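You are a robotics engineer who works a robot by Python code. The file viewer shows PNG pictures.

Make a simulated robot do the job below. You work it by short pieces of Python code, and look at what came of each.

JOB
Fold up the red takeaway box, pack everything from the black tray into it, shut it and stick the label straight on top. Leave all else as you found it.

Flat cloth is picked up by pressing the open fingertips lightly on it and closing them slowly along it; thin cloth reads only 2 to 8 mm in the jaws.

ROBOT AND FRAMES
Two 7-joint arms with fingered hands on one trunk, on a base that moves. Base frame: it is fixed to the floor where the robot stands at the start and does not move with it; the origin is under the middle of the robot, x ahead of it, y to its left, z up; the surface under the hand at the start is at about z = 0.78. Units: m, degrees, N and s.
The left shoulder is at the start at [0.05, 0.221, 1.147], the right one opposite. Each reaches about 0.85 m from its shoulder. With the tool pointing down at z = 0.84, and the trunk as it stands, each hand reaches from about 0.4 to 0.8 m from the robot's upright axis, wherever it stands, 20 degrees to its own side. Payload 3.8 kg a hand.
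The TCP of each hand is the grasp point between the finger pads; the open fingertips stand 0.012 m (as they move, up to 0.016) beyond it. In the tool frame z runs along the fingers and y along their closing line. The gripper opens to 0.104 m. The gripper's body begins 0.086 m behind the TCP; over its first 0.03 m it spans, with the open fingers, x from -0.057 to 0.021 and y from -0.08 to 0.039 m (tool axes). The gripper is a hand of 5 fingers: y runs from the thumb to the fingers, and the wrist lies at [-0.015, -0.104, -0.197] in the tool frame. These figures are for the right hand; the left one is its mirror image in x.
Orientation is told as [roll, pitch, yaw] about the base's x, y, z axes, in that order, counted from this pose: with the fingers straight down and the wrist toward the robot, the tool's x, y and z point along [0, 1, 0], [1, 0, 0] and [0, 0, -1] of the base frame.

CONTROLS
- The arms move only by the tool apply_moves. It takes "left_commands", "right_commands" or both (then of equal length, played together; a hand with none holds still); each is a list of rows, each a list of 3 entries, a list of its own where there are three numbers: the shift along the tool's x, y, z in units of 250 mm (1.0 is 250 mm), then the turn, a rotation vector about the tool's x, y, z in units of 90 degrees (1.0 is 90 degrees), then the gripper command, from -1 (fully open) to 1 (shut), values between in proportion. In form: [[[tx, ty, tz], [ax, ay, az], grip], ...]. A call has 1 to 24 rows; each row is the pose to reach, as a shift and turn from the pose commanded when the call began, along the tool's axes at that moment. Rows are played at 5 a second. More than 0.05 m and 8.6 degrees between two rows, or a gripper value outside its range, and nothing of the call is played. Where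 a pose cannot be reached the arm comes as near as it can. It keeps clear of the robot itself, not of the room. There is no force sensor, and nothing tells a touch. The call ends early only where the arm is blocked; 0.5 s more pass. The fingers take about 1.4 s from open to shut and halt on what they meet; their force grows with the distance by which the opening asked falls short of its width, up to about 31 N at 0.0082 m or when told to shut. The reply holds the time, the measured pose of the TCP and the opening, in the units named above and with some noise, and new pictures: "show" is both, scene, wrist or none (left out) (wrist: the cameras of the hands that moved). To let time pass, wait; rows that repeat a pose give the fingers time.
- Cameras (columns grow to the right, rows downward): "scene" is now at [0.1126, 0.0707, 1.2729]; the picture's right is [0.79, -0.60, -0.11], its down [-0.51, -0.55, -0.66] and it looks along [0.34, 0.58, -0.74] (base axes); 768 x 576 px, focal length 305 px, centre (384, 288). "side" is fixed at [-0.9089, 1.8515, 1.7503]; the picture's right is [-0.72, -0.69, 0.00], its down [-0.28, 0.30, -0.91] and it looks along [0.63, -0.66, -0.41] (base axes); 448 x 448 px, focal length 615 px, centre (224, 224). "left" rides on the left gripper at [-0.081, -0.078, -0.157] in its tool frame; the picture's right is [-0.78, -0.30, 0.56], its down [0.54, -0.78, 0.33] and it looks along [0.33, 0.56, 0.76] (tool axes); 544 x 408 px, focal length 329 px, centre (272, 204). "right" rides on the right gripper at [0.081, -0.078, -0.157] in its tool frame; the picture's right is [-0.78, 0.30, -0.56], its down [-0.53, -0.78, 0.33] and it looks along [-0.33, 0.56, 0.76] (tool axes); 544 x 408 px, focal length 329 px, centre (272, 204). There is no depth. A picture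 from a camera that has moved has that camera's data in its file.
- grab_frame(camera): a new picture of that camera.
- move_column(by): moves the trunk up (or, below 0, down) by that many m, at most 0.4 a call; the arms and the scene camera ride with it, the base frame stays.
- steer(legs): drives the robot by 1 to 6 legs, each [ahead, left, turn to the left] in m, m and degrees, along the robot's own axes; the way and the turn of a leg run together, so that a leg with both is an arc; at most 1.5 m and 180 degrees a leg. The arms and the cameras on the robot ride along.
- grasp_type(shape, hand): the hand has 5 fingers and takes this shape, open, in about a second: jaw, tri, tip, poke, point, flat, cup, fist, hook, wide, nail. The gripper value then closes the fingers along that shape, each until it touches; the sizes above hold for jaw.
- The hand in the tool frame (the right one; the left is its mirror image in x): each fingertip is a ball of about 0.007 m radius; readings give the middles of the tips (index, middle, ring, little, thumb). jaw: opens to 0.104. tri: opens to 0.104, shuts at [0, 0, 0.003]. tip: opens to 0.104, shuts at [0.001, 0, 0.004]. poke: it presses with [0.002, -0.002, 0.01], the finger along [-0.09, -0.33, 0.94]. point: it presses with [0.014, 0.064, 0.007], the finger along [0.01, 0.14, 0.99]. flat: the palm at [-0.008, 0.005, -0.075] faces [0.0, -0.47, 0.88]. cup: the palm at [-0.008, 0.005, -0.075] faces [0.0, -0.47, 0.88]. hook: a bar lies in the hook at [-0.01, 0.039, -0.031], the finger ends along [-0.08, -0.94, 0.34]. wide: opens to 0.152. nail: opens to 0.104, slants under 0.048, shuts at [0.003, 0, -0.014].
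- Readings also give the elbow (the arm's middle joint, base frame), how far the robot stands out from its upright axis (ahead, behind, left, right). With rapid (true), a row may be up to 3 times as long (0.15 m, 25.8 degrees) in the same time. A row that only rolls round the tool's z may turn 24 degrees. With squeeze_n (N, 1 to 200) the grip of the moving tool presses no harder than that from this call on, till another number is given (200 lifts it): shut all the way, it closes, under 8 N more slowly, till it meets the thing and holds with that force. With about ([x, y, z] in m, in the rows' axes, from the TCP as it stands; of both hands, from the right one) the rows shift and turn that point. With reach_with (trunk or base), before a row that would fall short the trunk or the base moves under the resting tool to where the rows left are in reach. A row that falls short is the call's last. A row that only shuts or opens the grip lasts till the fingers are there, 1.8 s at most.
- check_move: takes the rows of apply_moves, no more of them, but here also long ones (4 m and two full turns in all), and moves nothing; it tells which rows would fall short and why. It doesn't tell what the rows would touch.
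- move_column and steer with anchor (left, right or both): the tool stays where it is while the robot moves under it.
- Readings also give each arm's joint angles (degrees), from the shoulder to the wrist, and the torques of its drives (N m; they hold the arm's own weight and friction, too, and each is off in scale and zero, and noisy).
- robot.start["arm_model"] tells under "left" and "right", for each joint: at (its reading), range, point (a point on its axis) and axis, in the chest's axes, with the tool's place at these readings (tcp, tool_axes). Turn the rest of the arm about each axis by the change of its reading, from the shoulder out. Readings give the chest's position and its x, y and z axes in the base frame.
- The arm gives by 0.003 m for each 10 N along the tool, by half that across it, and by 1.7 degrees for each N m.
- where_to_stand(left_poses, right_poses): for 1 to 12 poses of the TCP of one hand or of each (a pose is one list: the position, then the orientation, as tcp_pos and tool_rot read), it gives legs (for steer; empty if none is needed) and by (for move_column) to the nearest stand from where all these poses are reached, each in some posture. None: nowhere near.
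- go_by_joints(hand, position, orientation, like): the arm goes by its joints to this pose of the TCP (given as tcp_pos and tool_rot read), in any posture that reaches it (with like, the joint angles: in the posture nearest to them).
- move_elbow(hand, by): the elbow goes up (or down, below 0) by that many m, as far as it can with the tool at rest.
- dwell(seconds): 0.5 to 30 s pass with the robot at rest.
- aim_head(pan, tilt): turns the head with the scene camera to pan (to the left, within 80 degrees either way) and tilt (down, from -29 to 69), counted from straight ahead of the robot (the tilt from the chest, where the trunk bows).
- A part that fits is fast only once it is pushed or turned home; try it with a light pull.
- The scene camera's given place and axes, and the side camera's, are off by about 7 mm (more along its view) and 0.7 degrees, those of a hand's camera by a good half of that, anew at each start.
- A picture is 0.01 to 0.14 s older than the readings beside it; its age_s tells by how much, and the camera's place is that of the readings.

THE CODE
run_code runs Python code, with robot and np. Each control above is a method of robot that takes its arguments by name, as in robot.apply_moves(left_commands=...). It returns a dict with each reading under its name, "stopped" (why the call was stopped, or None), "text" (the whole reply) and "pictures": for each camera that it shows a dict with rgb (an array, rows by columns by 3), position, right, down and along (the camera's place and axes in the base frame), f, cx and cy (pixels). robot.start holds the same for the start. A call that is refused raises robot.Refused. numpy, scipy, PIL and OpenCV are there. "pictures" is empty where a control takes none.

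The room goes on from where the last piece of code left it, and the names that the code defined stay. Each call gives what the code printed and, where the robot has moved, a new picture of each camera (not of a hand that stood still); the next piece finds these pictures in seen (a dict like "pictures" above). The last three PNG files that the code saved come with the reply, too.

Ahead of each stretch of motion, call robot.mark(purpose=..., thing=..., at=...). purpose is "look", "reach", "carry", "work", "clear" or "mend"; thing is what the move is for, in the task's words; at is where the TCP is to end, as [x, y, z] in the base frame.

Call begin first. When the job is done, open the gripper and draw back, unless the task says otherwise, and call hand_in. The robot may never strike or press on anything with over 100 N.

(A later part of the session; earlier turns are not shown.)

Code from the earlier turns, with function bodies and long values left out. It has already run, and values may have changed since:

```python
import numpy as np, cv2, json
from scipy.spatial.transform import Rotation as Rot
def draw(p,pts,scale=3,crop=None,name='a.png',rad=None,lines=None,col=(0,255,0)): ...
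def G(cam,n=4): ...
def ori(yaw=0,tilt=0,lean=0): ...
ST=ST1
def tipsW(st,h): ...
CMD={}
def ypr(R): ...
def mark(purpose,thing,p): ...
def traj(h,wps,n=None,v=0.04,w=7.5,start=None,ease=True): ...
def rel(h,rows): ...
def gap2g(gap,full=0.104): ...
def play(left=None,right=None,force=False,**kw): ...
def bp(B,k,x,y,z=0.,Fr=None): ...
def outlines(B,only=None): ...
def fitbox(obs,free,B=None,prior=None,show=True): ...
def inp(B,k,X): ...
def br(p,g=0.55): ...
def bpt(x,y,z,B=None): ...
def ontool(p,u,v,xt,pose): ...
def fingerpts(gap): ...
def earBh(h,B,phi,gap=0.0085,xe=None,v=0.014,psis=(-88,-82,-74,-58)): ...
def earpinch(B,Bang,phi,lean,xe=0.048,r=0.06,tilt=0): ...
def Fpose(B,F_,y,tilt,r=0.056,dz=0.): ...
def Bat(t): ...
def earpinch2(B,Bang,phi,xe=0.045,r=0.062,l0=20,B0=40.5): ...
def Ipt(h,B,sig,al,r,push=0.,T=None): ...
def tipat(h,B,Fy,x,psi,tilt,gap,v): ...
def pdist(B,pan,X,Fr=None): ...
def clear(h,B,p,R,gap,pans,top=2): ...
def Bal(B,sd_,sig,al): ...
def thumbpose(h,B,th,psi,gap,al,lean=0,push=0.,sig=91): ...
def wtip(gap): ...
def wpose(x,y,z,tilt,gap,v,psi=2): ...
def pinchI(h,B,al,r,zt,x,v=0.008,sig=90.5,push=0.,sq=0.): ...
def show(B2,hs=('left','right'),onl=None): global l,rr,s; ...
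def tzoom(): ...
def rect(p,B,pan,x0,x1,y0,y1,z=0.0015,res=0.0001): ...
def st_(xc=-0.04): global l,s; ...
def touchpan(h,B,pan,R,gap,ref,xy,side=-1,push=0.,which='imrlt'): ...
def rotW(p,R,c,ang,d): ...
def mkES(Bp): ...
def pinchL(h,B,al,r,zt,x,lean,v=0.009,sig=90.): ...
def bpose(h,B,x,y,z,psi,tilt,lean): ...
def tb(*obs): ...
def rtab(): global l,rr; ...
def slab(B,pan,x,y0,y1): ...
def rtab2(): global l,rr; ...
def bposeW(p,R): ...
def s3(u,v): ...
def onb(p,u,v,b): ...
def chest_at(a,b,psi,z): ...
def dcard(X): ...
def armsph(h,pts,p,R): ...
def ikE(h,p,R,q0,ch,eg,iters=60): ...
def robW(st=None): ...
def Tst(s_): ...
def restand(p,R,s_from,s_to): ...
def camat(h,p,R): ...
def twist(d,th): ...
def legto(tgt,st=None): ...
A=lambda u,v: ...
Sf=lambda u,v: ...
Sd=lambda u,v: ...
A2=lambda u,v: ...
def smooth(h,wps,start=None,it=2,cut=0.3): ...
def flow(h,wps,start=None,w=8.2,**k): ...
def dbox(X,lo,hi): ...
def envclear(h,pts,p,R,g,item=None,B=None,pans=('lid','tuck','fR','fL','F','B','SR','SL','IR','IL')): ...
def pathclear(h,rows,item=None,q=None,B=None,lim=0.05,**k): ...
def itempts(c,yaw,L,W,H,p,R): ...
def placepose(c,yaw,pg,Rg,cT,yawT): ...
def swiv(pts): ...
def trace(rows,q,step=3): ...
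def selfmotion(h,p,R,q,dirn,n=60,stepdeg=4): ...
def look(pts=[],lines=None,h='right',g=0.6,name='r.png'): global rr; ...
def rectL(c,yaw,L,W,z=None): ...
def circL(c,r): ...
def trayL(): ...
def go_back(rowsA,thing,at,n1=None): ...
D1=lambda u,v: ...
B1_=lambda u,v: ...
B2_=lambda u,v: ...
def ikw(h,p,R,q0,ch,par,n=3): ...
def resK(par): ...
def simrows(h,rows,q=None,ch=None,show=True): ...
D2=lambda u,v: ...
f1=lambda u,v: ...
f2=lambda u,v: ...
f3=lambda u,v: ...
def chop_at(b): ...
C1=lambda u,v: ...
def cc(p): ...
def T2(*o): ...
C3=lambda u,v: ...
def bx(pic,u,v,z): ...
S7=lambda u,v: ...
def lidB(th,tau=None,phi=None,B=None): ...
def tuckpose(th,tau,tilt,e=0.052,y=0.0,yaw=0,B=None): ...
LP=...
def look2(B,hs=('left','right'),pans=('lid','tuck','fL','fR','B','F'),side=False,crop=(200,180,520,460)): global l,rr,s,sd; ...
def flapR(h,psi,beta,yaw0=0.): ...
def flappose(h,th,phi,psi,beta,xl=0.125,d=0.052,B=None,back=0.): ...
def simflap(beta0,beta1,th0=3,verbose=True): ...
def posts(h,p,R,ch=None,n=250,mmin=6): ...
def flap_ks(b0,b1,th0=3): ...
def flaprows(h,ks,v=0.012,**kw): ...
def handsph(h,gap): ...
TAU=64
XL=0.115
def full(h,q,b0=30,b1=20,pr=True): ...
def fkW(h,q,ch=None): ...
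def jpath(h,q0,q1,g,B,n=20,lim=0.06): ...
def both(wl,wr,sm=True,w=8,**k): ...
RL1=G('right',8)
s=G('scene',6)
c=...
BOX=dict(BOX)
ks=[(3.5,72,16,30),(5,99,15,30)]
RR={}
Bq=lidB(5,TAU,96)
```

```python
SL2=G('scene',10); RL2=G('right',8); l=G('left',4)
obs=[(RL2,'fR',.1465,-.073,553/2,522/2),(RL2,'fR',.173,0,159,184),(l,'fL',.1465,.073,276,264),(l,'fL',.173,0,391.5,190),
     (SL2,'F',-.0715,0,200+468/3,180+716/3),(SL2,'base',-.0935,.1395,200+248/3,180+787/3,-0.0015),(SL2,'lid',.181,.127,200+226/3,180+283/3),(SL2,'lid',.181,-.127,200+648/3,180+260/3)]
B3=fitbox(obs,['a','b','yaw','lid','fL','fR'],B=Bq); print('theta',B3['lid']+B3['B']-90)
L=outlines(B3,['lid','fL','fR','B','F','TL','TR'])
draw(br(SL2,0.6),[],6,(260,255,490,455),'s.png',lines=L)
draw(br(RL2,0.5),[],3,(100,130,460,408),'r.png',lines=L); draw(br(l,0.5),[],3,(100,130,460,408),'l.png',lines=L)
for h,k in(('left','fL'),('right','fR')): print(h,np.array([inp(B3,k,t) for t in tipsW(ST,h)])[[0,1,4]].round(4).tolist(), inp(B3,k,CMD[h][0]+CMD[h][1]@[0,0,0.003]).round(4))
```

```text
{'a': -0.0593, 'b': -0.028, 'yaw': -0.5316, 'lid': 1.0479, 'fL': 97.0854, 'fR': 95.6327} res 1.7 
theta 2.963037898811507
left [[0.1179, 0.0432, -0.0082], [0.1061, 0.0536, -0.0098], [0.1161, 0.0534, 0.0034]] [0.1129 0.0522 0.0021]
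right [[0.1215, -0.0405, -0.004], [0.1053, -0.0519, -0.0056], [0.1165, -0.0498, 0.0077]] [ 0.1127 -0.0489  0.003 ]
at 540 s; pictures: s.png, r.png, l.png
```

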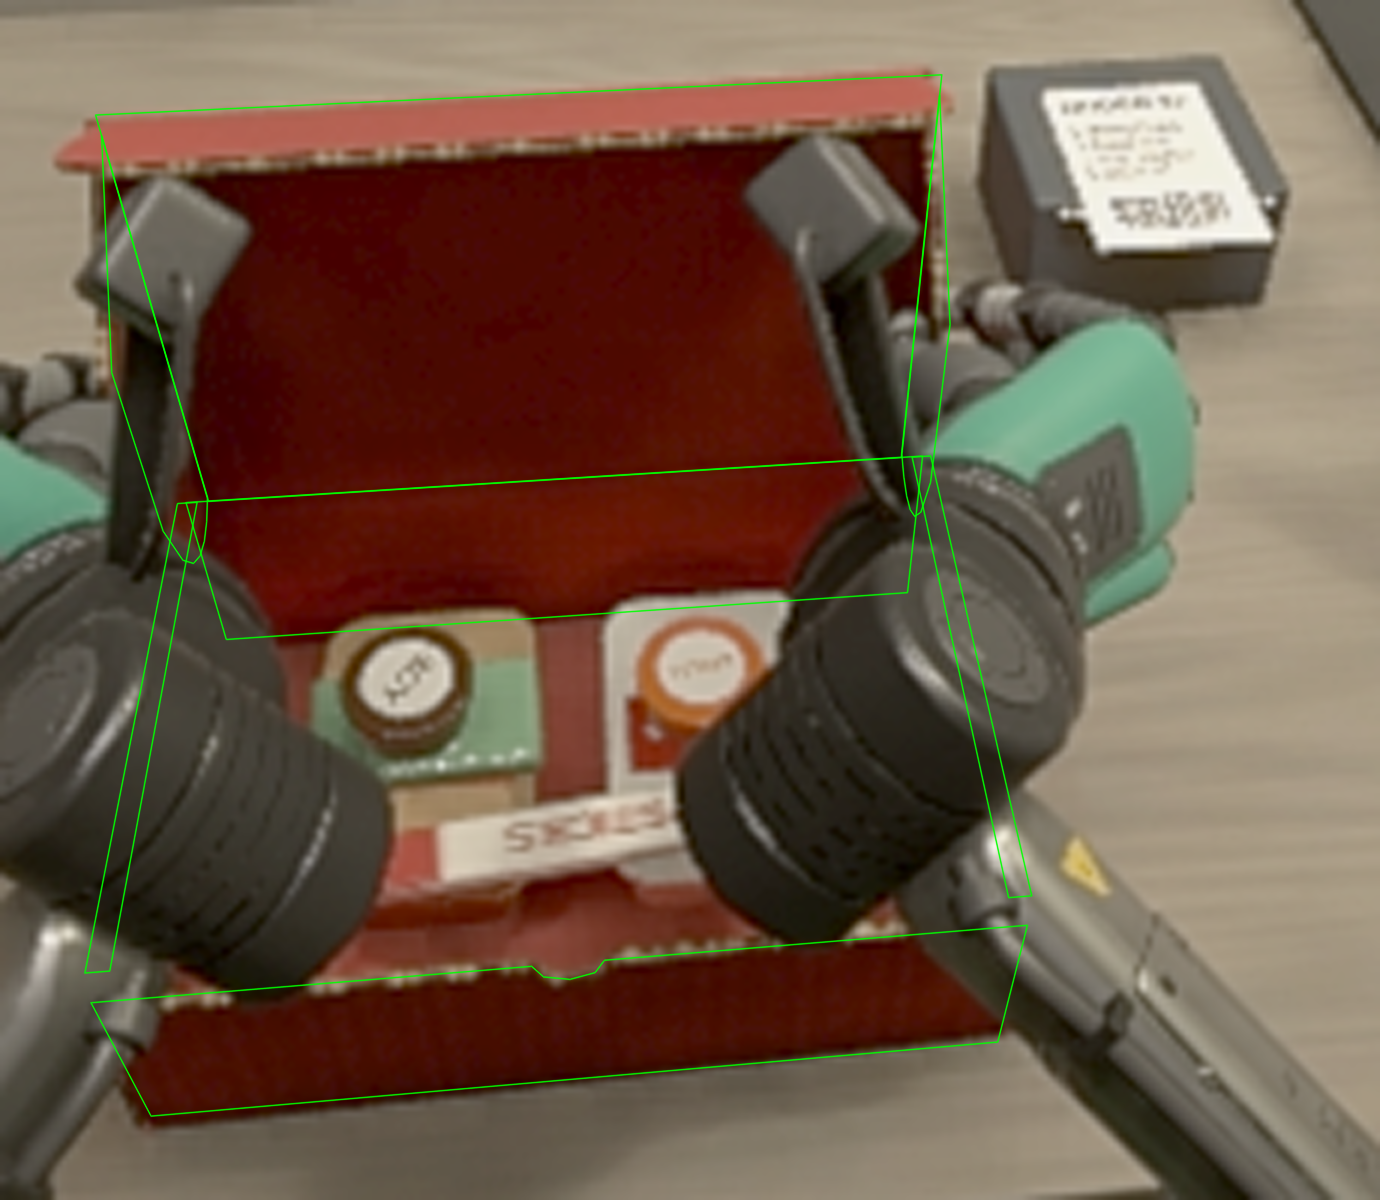

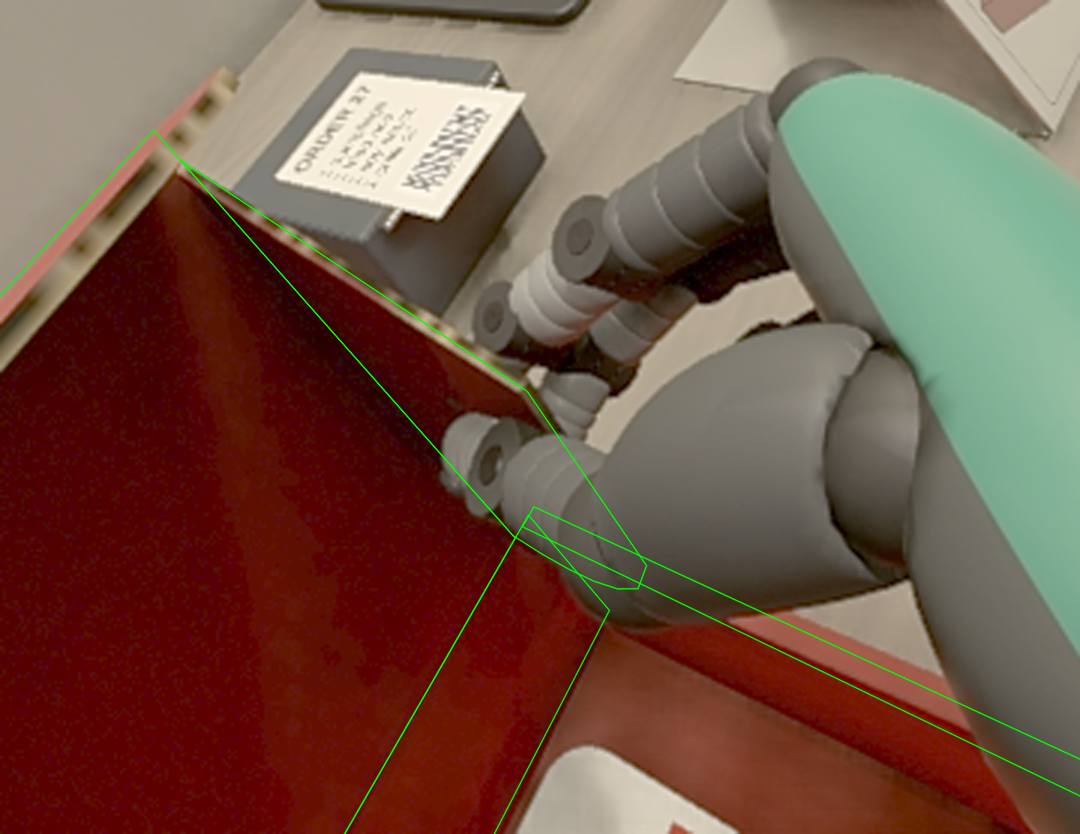

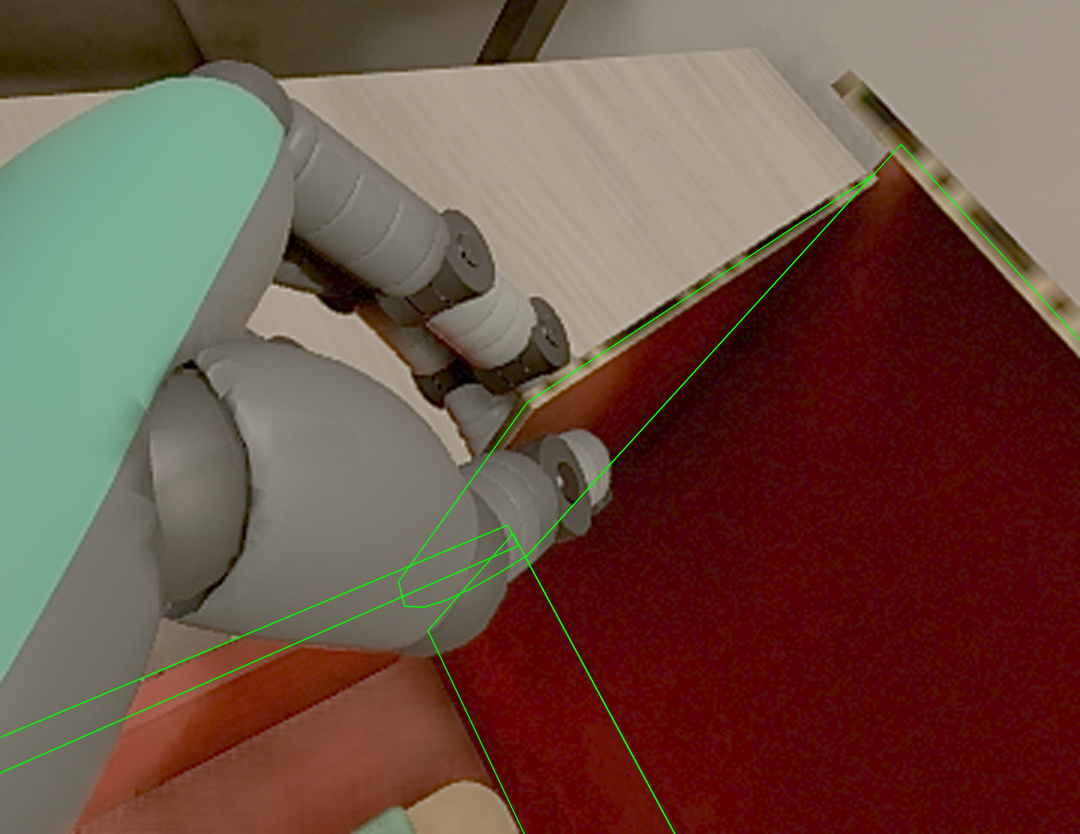

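```python
BOX=dict(B3); BOX['yaw']=0.25; BOX['tuck']=TAU
hz=bp(BOX,'lid',0,0); ax=Rot.from_euler('z',BOX['yaw'],degrees=True).apply([0,-1,0]); th0=3.0
def swing(h,th,beta,comp):
    P,R=CMD[h]; c=P+R@[0,0,0.003]; v=c-hz; al=v@ax; rad=v-al*ax; n=np.linalg.norm(rad)
    c2=hz+al*ax+Rot.from_rotvec(ax*np.radians(th-th0)).apply(rad*(n-comp)/n); R2=flapR(h,15,beta,0.25)
    return c2-R2@[0,0,0.003],R2
RR={}
for h in('left','right'):
    RR[h]=traj(h,[swing(h,th,b,cp)+(1,0.009) for th,b,cp in[(10,28,0.0015),(18,26,0.0015),(26,24,0.0015)]],w=5,n=8); simrows(h,RR[h])
mark('work','lid of the red takeaway box',swing('right',42,20,0.001)[0])
SW={h:[swing(h,th,b,cp) for th,b,cp in[(34,22,0.001),(43,19,0.001)]] for h in RR}
print(len(RR['left']),len(RR['right']),play(left=RR['left'],right=RR['right']))
Bq=lidB(26,TAU,96); look2(Bq,pans=('lid','tuck','fL','fR','B','F','TL','TR'))
```

```text
left 8 rows worst [0. 0.] margin 23 q [  5.  20. -40. 121. -50. -80. 142.] elbow [-0.5   0.27  0.94]
right 8 rows worst [0. 0.] margin 25 q [  8.  19. -43. 119. -49. -80. 143.] elbow [-0.49 -0.33  0.94]
8 8 True
left p [-0.0668  0.0949  0.9484] err mm [-0.5  4.2  4.1] ytl [ 75.4   1.  -67. ] gap 0.0001 q [  5.  20. -40. 121. -51. -81. 143.] tq [2.18, -2.25, -3.72, 4.78, 1.98, 1.92, -0.85]
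right p [-0.0655 -0.1519  0.9464] err mm [-0.1 -3.5  2.1] ytl [-75.8  -0.   66.4] gap 0.0 q [  7.  19. -43. 119. -50. -81. 143.] tq [4.07, -2.56, -2.92, 7.99, 0.4, 2.16, -0.66]
F [array([-1.4, 11.8,  9. ]), array([  1. , -10.7,   2. ])]
at 542 s; pictures: scene, right, left, side, l.png, r.png, s.png
```

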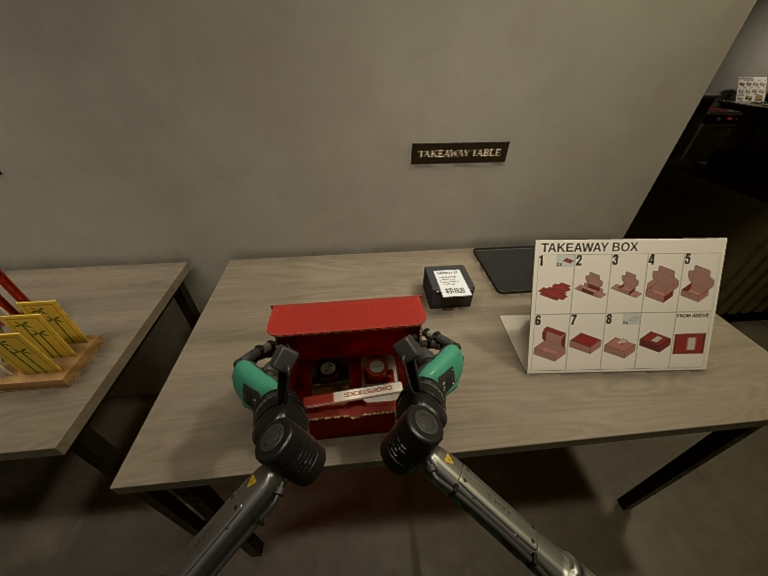

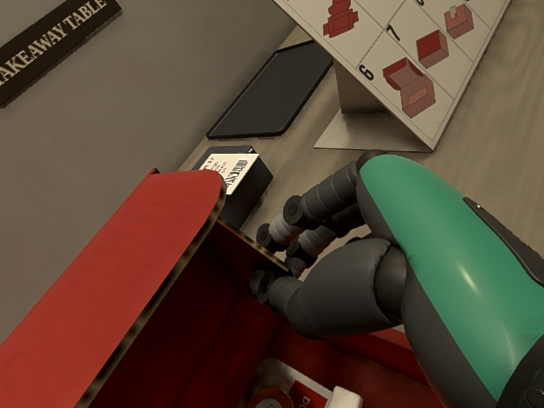

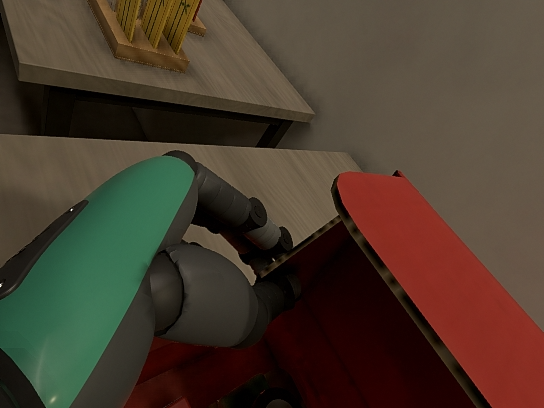

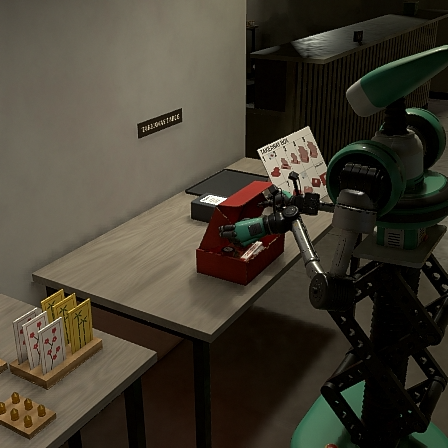

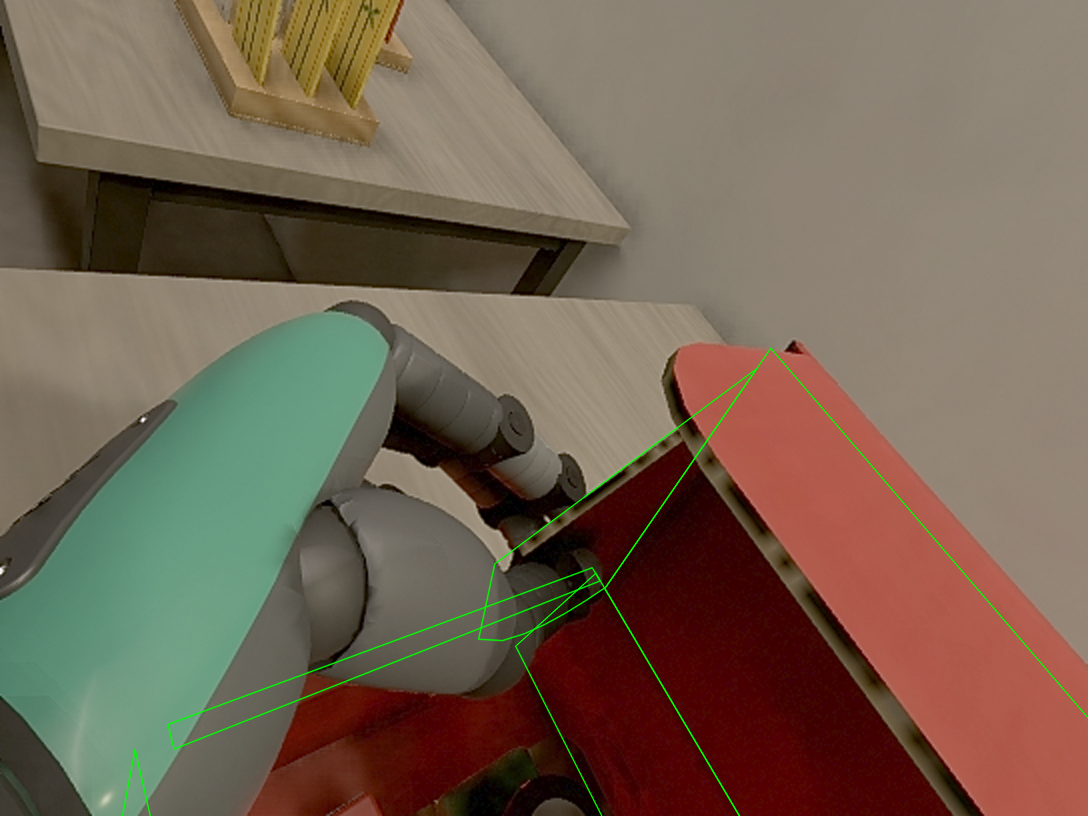

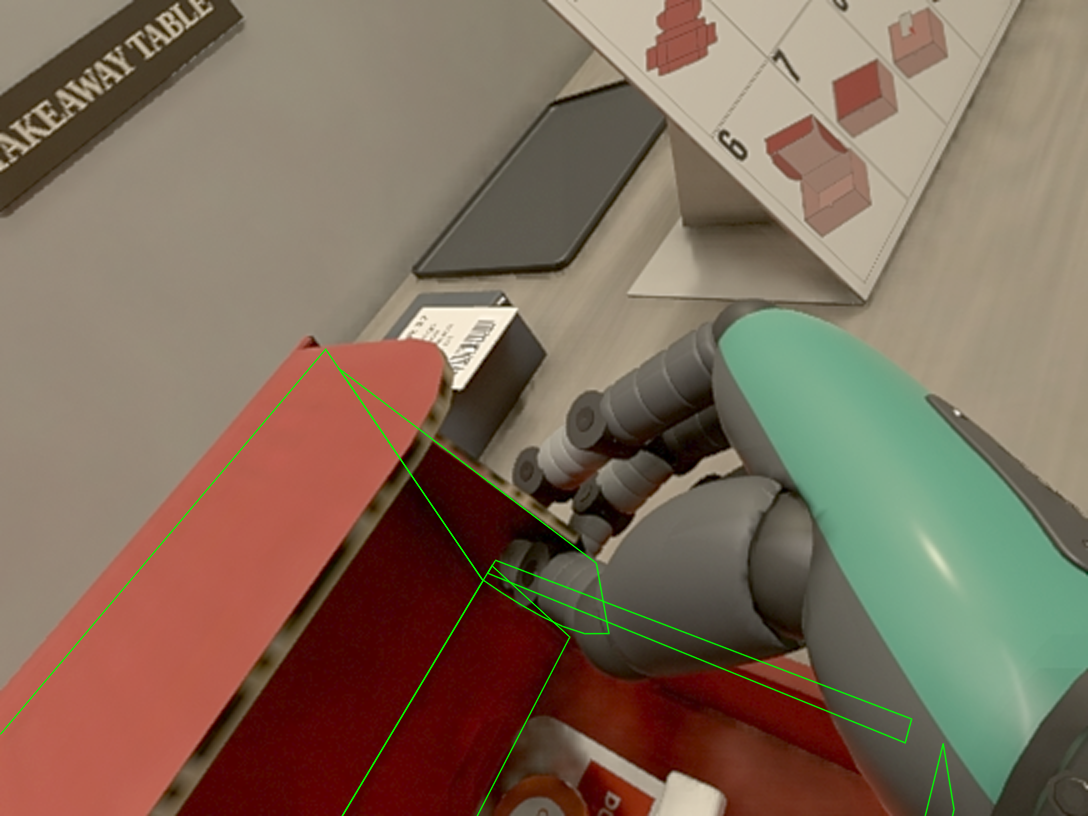

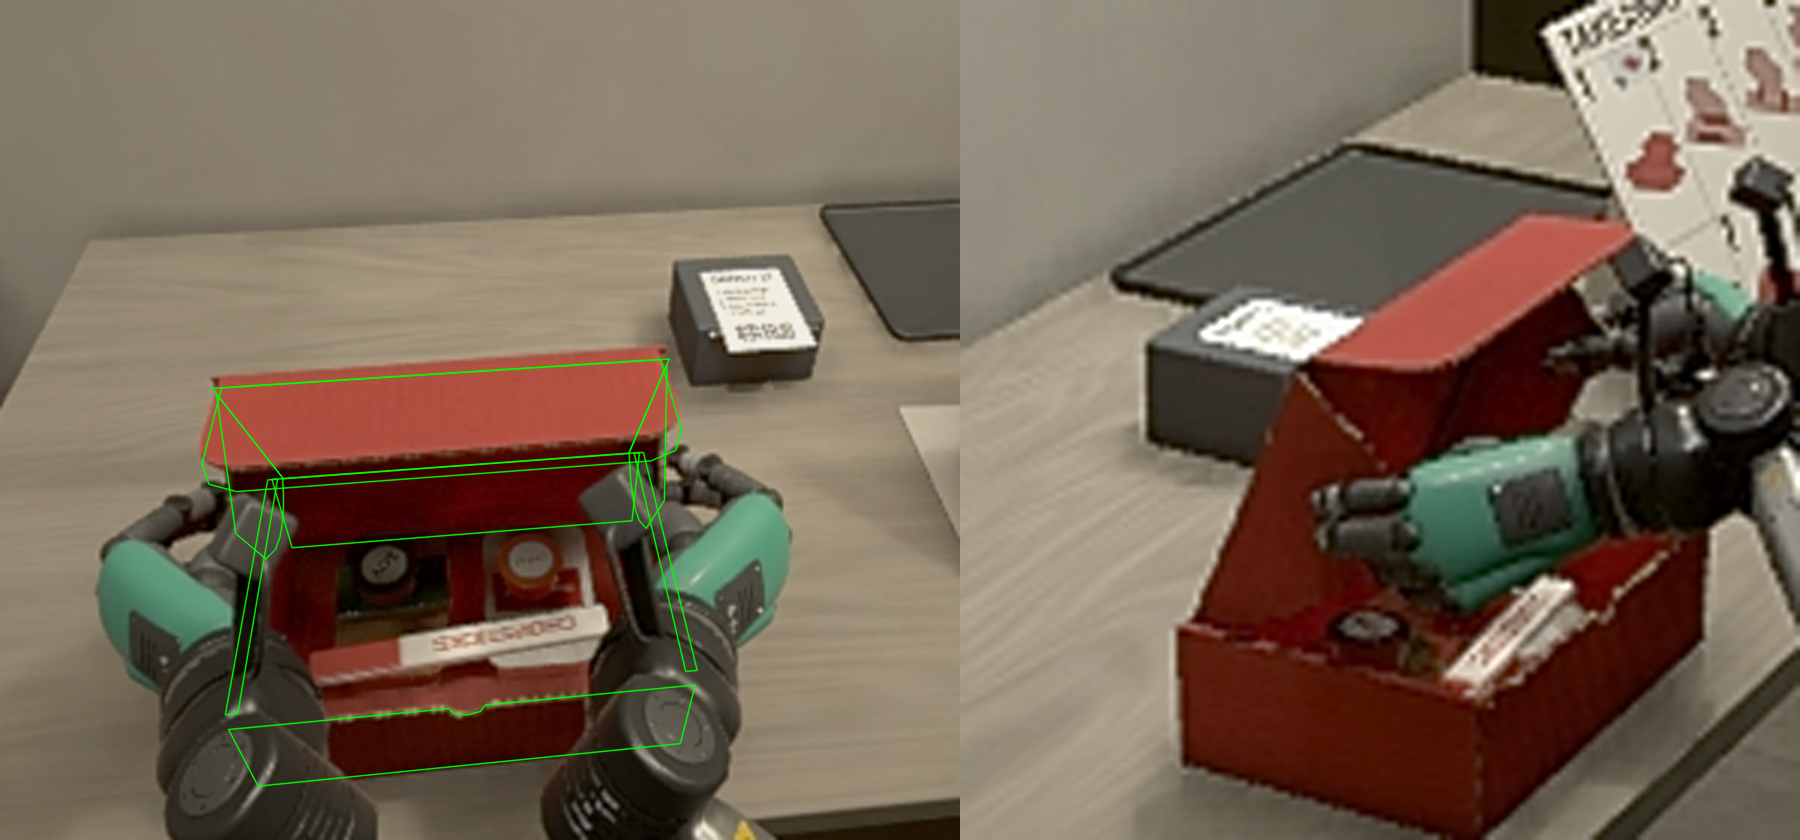

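```python
RR={}
for h in('left','right'):
    RR[h]=traj(h,[k+(1,0.009) for k in SW[h]],w=5,n=6); simrows(h,RR[h])
print(len(RR['left']),len(RR['right']),play(left=RR['left'],right=RR['right']))
Bq=lidB(40,TAU,96); look2(Bq,pans=('lid','tuck','fL','fR','B','F','TL','TR'))
```

```text
left 6 rows worst [0. 0.] margin 17 q [  1.  23. -43. 117. -58. -76. 155.] elbow [-0.52  0.28  0.94]
right 6 rows worst [0. 0.] margin 17 q [  3.  22. -46. 116. -57. -76. 155.] elbow [-0.52 -0.34  0.94]
6 6 True
left p [-0.0871  0.0937  0.9178] err mm [-1.3  3.1  4.2] ytl [ 74.4   1.9 -71.9] gap 0.0001 q [  1.  23. -43. 118. -59. -77. 156.] tq [2.76, -1.69, -2.78, 5.3, 0.86, 2.22, -0.71]
right p [-0.0868 -0.1539  0.9176] err mm [-2.  -5.4  4.1] ytl [-74.9   0.6  71.4] gap 0.0 q [  2.  22. -45. 117. -58. -77. 155.] tq [2.83, -1.68, -2.25, 7.72, 0.1, 1.87, -0.64]
F [array([-3.2, 10.3,  6.5]), array([ 0.3, -9. ,  3.2])]
at 544 s; pictures: scene, right, left, side, l.png, r.png, s.png
```

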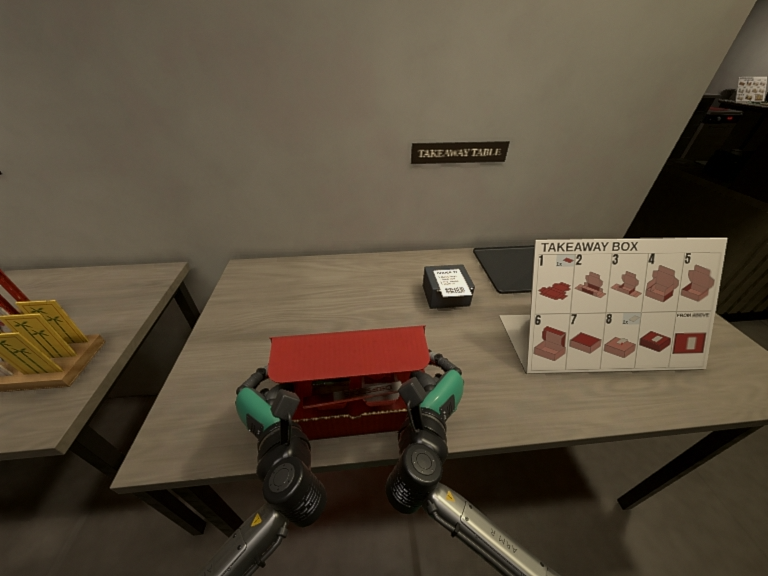

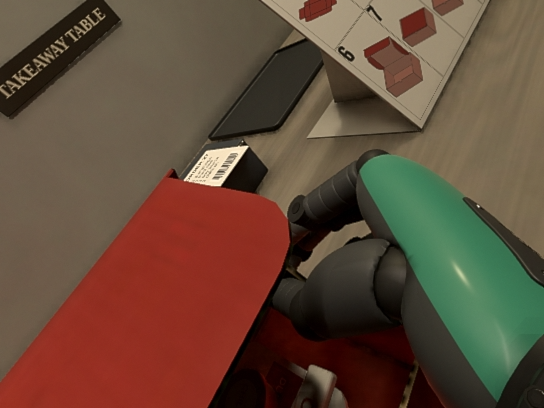

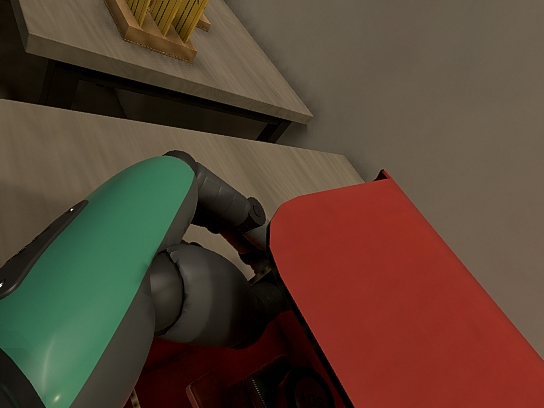

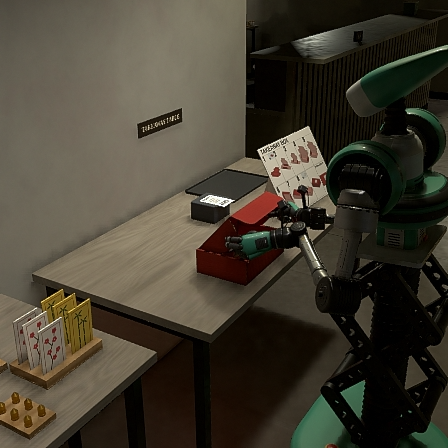

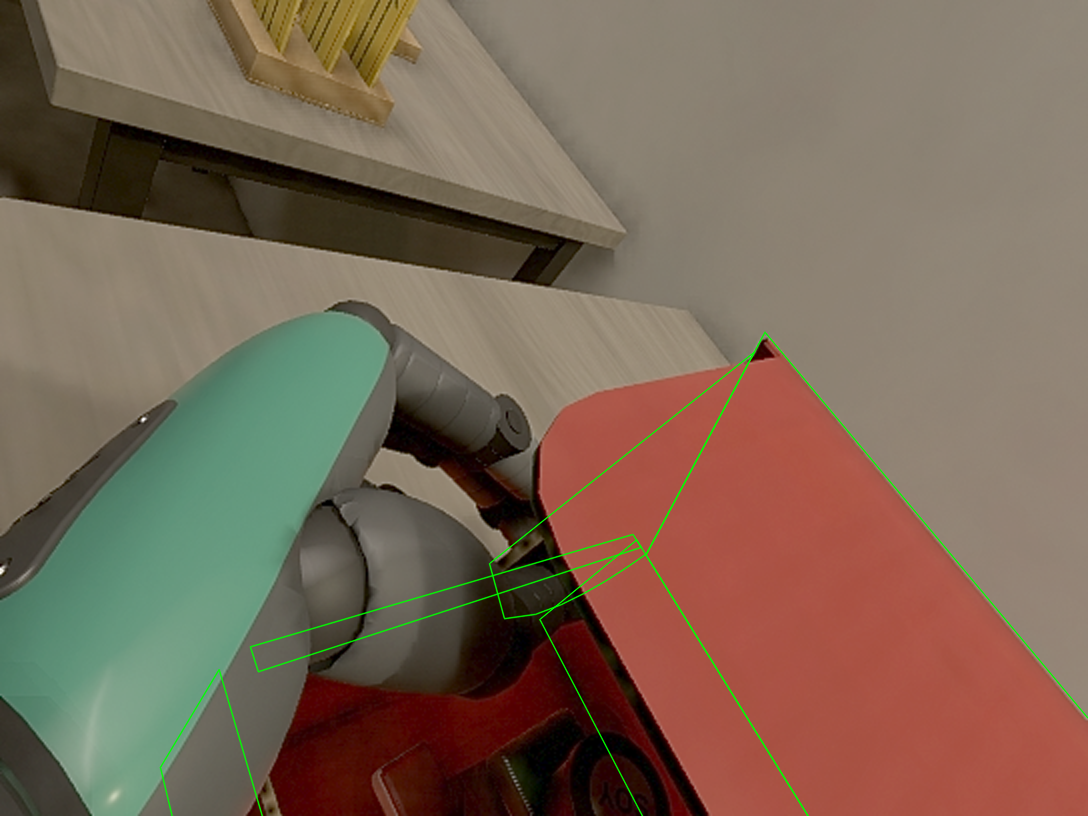

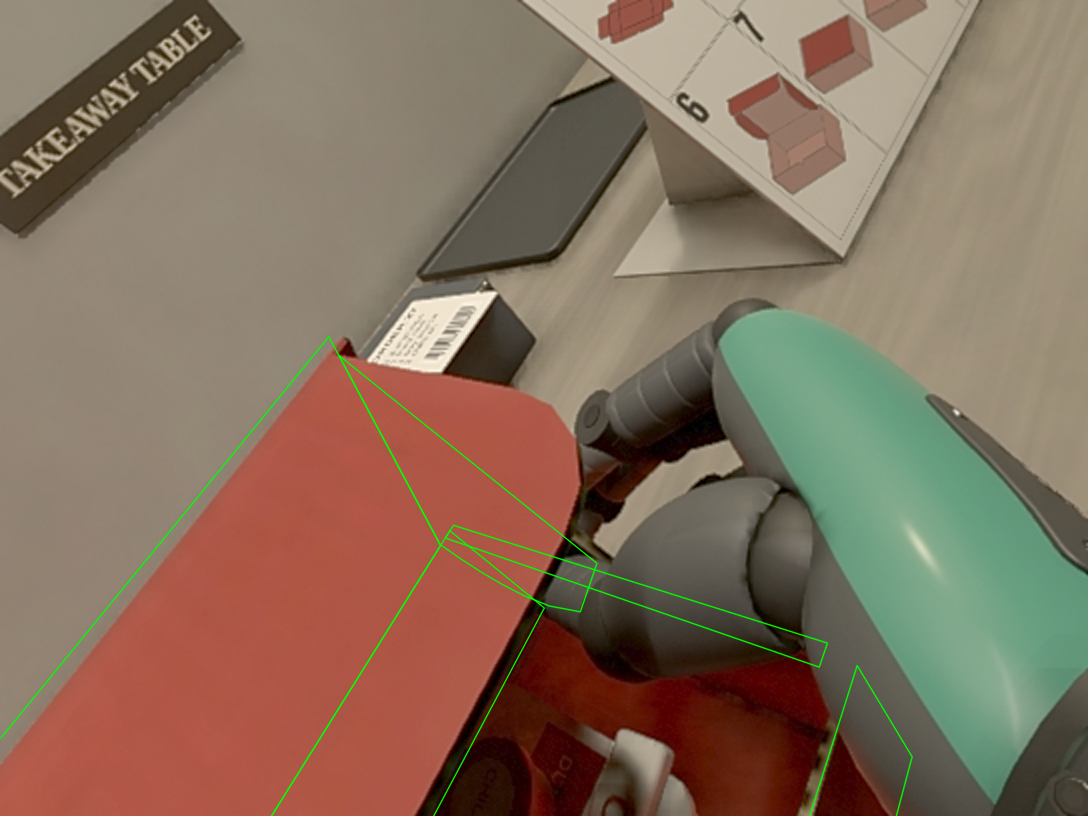

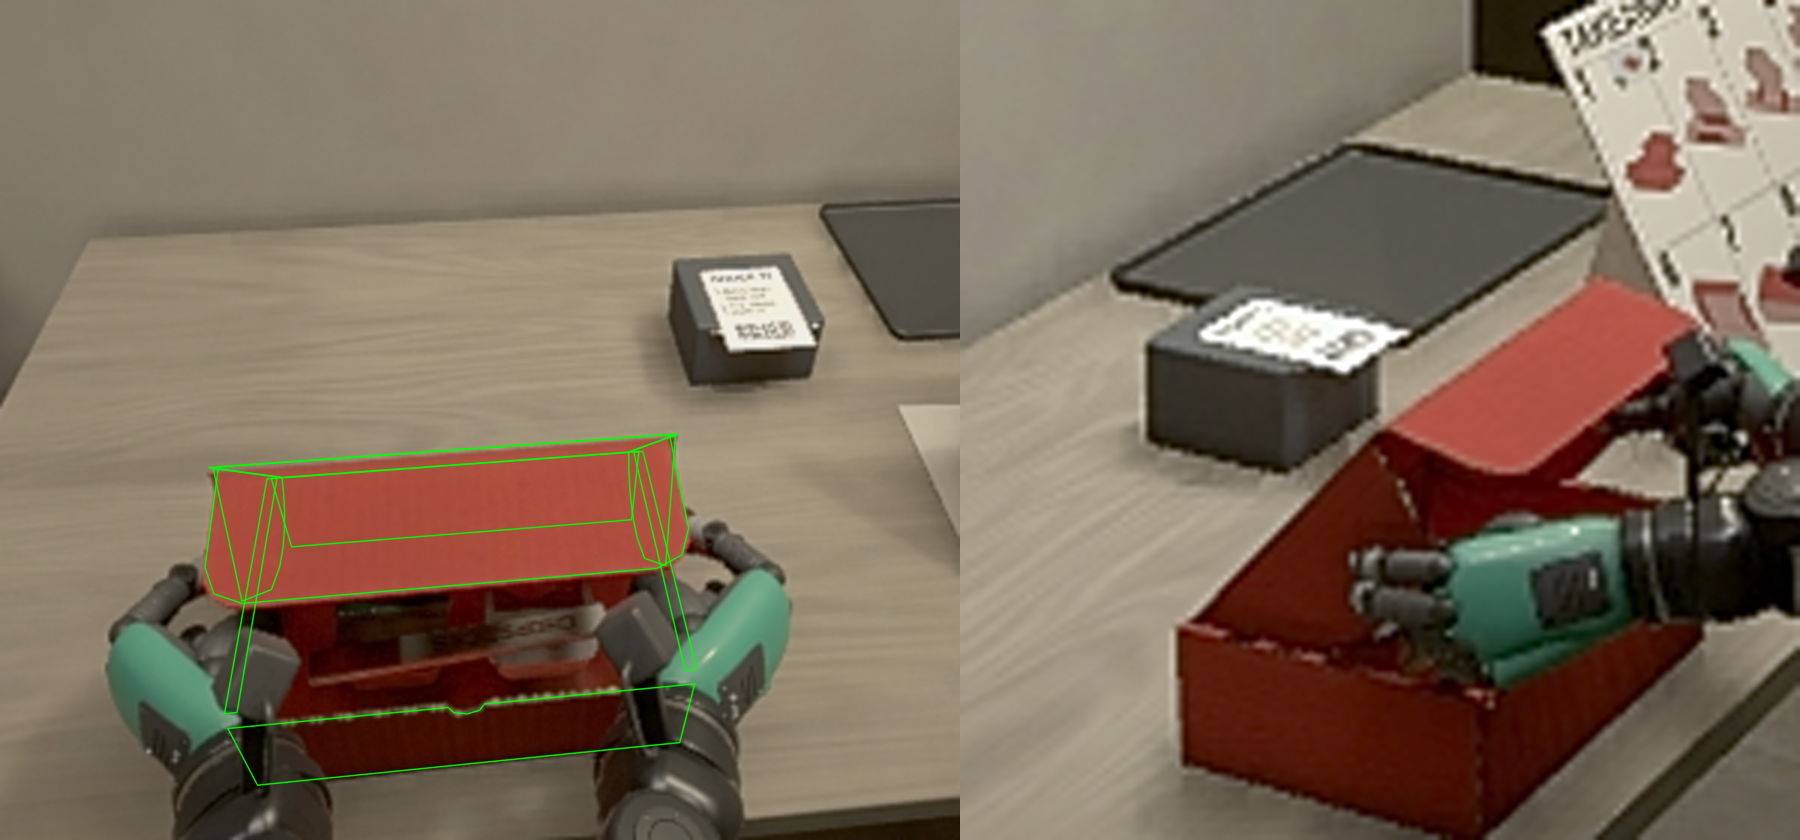

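```python
SDL=G('side',10); SL3=G('scene',10)
BOX['yaw']=0.6; BOX['fL']=BOX['fR']=90
def lidpress(th,r=0.058,y=0.012,yaw=-65,tilt=0,lean=0,B=None,depth=0.):
    Bq=lidB(th,None,None,B); R=ori(Bq['yaw']+yaw,tilt,lean)
    return bp(Bq,'lid',r,y,-0.0085+depth)-R@[-0.008,0.006,0.004],R
THUMB=np.array([0,-0.051,0.002])
def thumbpush(th,tau,e,y=0.0,yaw=0,tilt=35,off=0.,B=None):
    Bq=lidB(th,tau,None,B); R=ori(Bq['yaw']+yaw,tilt,0)
    return bp(Bq,'tuck',e,y,-0.009-off)-R@THUMB,R
def mutual(oL,oR,rL,rR):
    best=(9,0)
    for i,((qL,pL),(qR,pR),a,b) in enumerate(zip(oL,oR,rL,rR)):
        S=[]
        for h,pts,(p,R,g) in(('left',pL,a),('right',pR,b)):
            X,r=armsph(h,pts,p,R); P,rad,N=handsph(h,(1-g)/2*0.104); S.append((np.r_[X[:-3],p+P@R.T],np.r_[r[:-3],rad]))
        D=np.linalg.norm(S[0][0][:,None]-S[1][0][None],axis=2)-S[0][1][:,None]-S[1][1][None]
        if D.min()<best[0]: best=(round(D.min(),3),i,np.unravel_index(D.argmin(),D.shape))
    return best
def plan4(yawR,tiltR,yawL,ch=None,qs=None):
    out={}
    for h in('left','right'):
        sg=1 if h=='left' else -1; P,R=CMD[h]
        w=[(P+[0,sg*0.008,0.003],R,gap2g(0.026),0.004),(P+[-0.05,sg*0.016,0.006],R,gap2g(0.03),0.018)]
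        if h=='left':
            p1,R1=lidpress(37,yaw=yawL,depth=-0.015)
            w+=[(P+[-0.055,0.075,0.04],ori(55,0,-55),gap2g(0.02),0.04),(np.array([0.0,0.165,0.975]),ori(0,0,-25),1,0.045),(p1+[0.005,0.06,0.02],ori(yawL+20,0,-8),1,0.04),(p1,R1,1,0.025)]
        else:
            p1,R1=thumbpush(37,TAU,0.062,yaw=yawR,tilt=tiltR,off=0.02)
            w+=[(P+[-0.065,-0.04,0.06],ori(-55,8,55),gap2g(0.05),0.04),(p1+[0.0,-0.09,0.015],ori(-20,tiltR-8,22),gap2g(0.085),0.045),(p1,R1,gap2g(0.088),0.035)]
        out[h]=w
    return out
for yawR,tiltR,yawL in[(0,30,-60),(15,25,-45)]:
    W=plan4(yawR,tiltR,yawL); RR=both(W['left'],W['right']); O={}
    for h in RR: pathclear(h,RR[h],B=lidB(38,TAU,90),lim=0.03); O[h]=simrows(h,RR[h],show=False)
    print('mutual',mutual(O['left'],O['right'],RR['left'],RR['right']))
    ks=[(50,64,.062),(54,82,.06),(59,108,.056),(70,108,.05)]
    R2=both([lidpress(k[0],yaw=yawL)+(1,0.01) for k in ks],[thumbpush(*k,yaw=yawR,tilt=tiltR)+(gap2g(0.088),0.01) for k in ks],sm=False) if False else {'left':[lidpress(k[0],yaw=yawL)+(1,) for k in ks],'right':[thumbpush(*k,yaw=yawR,tilt=tiltR)+(gap2g(0.088),) for k in ks]}
    O2={h:simrows(h,R2[h],q=O[h][-1][0]) for h in R2}; print('mutual',mutual(O2['left'],O2['right'],R2['left'],R2['right'])); print()
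```

```text
left 23 rows worst [0. 0.] margin 3 q [ 63.  27. -59.  79.  71. -63. -19.] elbow [-0.28  0.29  1.09]
   wrist 0.26..0.52 max dq 16 {'lid': (0.016, 't0', 22), 'fL': (-0.006, 'i0', 0), 'F': (0.025, 'l1', 0), 'SL': (0.019, 'l2', 0), 'IL': (0.023, 'l1', 0)}
right 23 rows worst [0.019 2.599] margin 2 q [ 45.  20. -61. 129. -13. -98.  59.] elbow [-0.33 -0.33  1.01]
   wrist 0.26..0.38 max dq 7 {'lid': (0.029, 'i0', 12), 'tuck': (-0.005, 't0', 10), 'fR': (-0.006, 'i0', 0), 'F': (0.024, 'l1', 0), 'SR': (0.019, 'l2', 0), 'IR': (0.022, 'l1', 0)}
mutual (np.float64(0.009), 22, (np.int64(19), np.int64(23)))
left 4 rows worst [0. 0.] margin 53 q [ 58.  31. -61.  87.  68. -60. -14.] elbow [-0.3   0.31  1.08]
right 4 rows worst [0. 0.] margin 15 q [ 34.  26. -73. 118. -28. -82.  75.] elbow [-0.38 -0.36  0.99]
mutual (np.float64(-0.002), 0, (np.int64(19), np.int64(23)))

left 22 rows worst [0. 0.] margin 3 q [ 62.  29. -61.  86.  59. -62.   4.] elbow [-0.29  0.3   1.09]
   wrist 0.26..0.49 max dq 16 {'lid': (0.013, 't0', 21), 'fL': (-0.006, 'i0', 0), 'F': (0.025, 'l1', 0), 'SL': (0.019, 'l2', 0), 'IL': (0.023, 'l1', 0)}
right 22 rows worst [0.018 2.37 ] margin 2 q [ 46.  25. -56. 130.   4. -87.  51.] elbow [-0.34 -0.36  1.02]
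   wrist 0.26..0.38 max dq 9 {'lid': (0.023, 'm0', 11), 'tuck': (-0.007, 't0', 9), 'fR': (-0.005, 'i0', 0), 'F': (0.024, 'l1', 0), 'SR': (0.019, 'l2', 0), 'IR': (0.022, 'l1', 0)}
mutual (np.float64(-0.014), 20, (np.int64(19), np.int64(23)))
left 4 rows worst [0. 0.] margin 51 q [ 57.  33. -62.  93.  54. -60.   9.] elbow [-0.31  0.32  1.07]
right 4 rows worst [0. 0.] margin 13 q [ 32.  31. -66. 120. -14. -67.  62.] elbow [-0.39 -0.38  0.99]
mutual (np.float64(-0.029), 0, (np.int64(19), np.int64(24)))
at 544 s; pictures: none, as the robot has not moved
```

```python
RR={}
for h in('left','right'):
    sg=1 if h=='left' else -1; P,R=CMD[h]
    RR[h]=[(P+[-0.0005,sg*0.004,0.002],R,1.0),(P+[-0.001,sg*0.008,0.003],R,gap2g(0.012)),(P+[-0.002,sg*0.0095,0.004],R,gap2g(0.024)),(P+[-0.004,sg*0.010,0.0045],R,gap2g(0.032))]
mark('clear','lid flaps of the red takeaway box',RR['right'][-1][0]+[-0.06,0,0])
print(play(left=RR['left'],right=RR['right']))
Bq=lidB(38,TAU,90); look2(Bq,pans=('lid','tuck','fL','fR','B','F','TL','TR'))
for h,k in(('left','fL'),('right','fR')): print(h,np.array([inp(Bq,k,t) for t in tipsW(ST,h)]).round(4).tolist())
```

```text
True
left p [-0.09    0.101   0.9175] err mm [-0.1  0.3 -0.6] ytl [ 74.1   0.9 -71. ] gap 0.0272 q [ -1.  25. -42. 120. -57. -76. 155.] tq [5.03, 0.22, 1.68, 6.48, -0.99, 0.24, -0.16]
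right p [-0.0906 -0.159   0.9176] err mm [-1.8 -0.4 -0.4] ytl [-74.5  -0.   70.9] gap 0.0276 q [  2.  24. -45. 119. -56. -76. 154.] tq [3.99, 0.37, 2.08, 7.89, -1.09, 0.32, -0.17]
F [array([ 0.4, -0. , -0.5]), array([ 0.5, -0.4, -0.6])]
left [[0.1135, 0.0483, -0.0205], [0.1051, 0.0604, -0.0231], [0.1529, 0.115, -0.0154], [0.1507, 0.1274, -0.016], [0.116, 0.0646, 0.0184]]
right [[0.1157, -0.0497, -0.0236], [0.1066, -0.0641, -0.0243], [0.1549, -0.1176, -0.0144], [0.1526, -0.1304, -0.0161], [0.1178, -0.0669, 0.0193]]
at 545 s; pictures: scene, right, left, side, l.png, r.png, s.png
```

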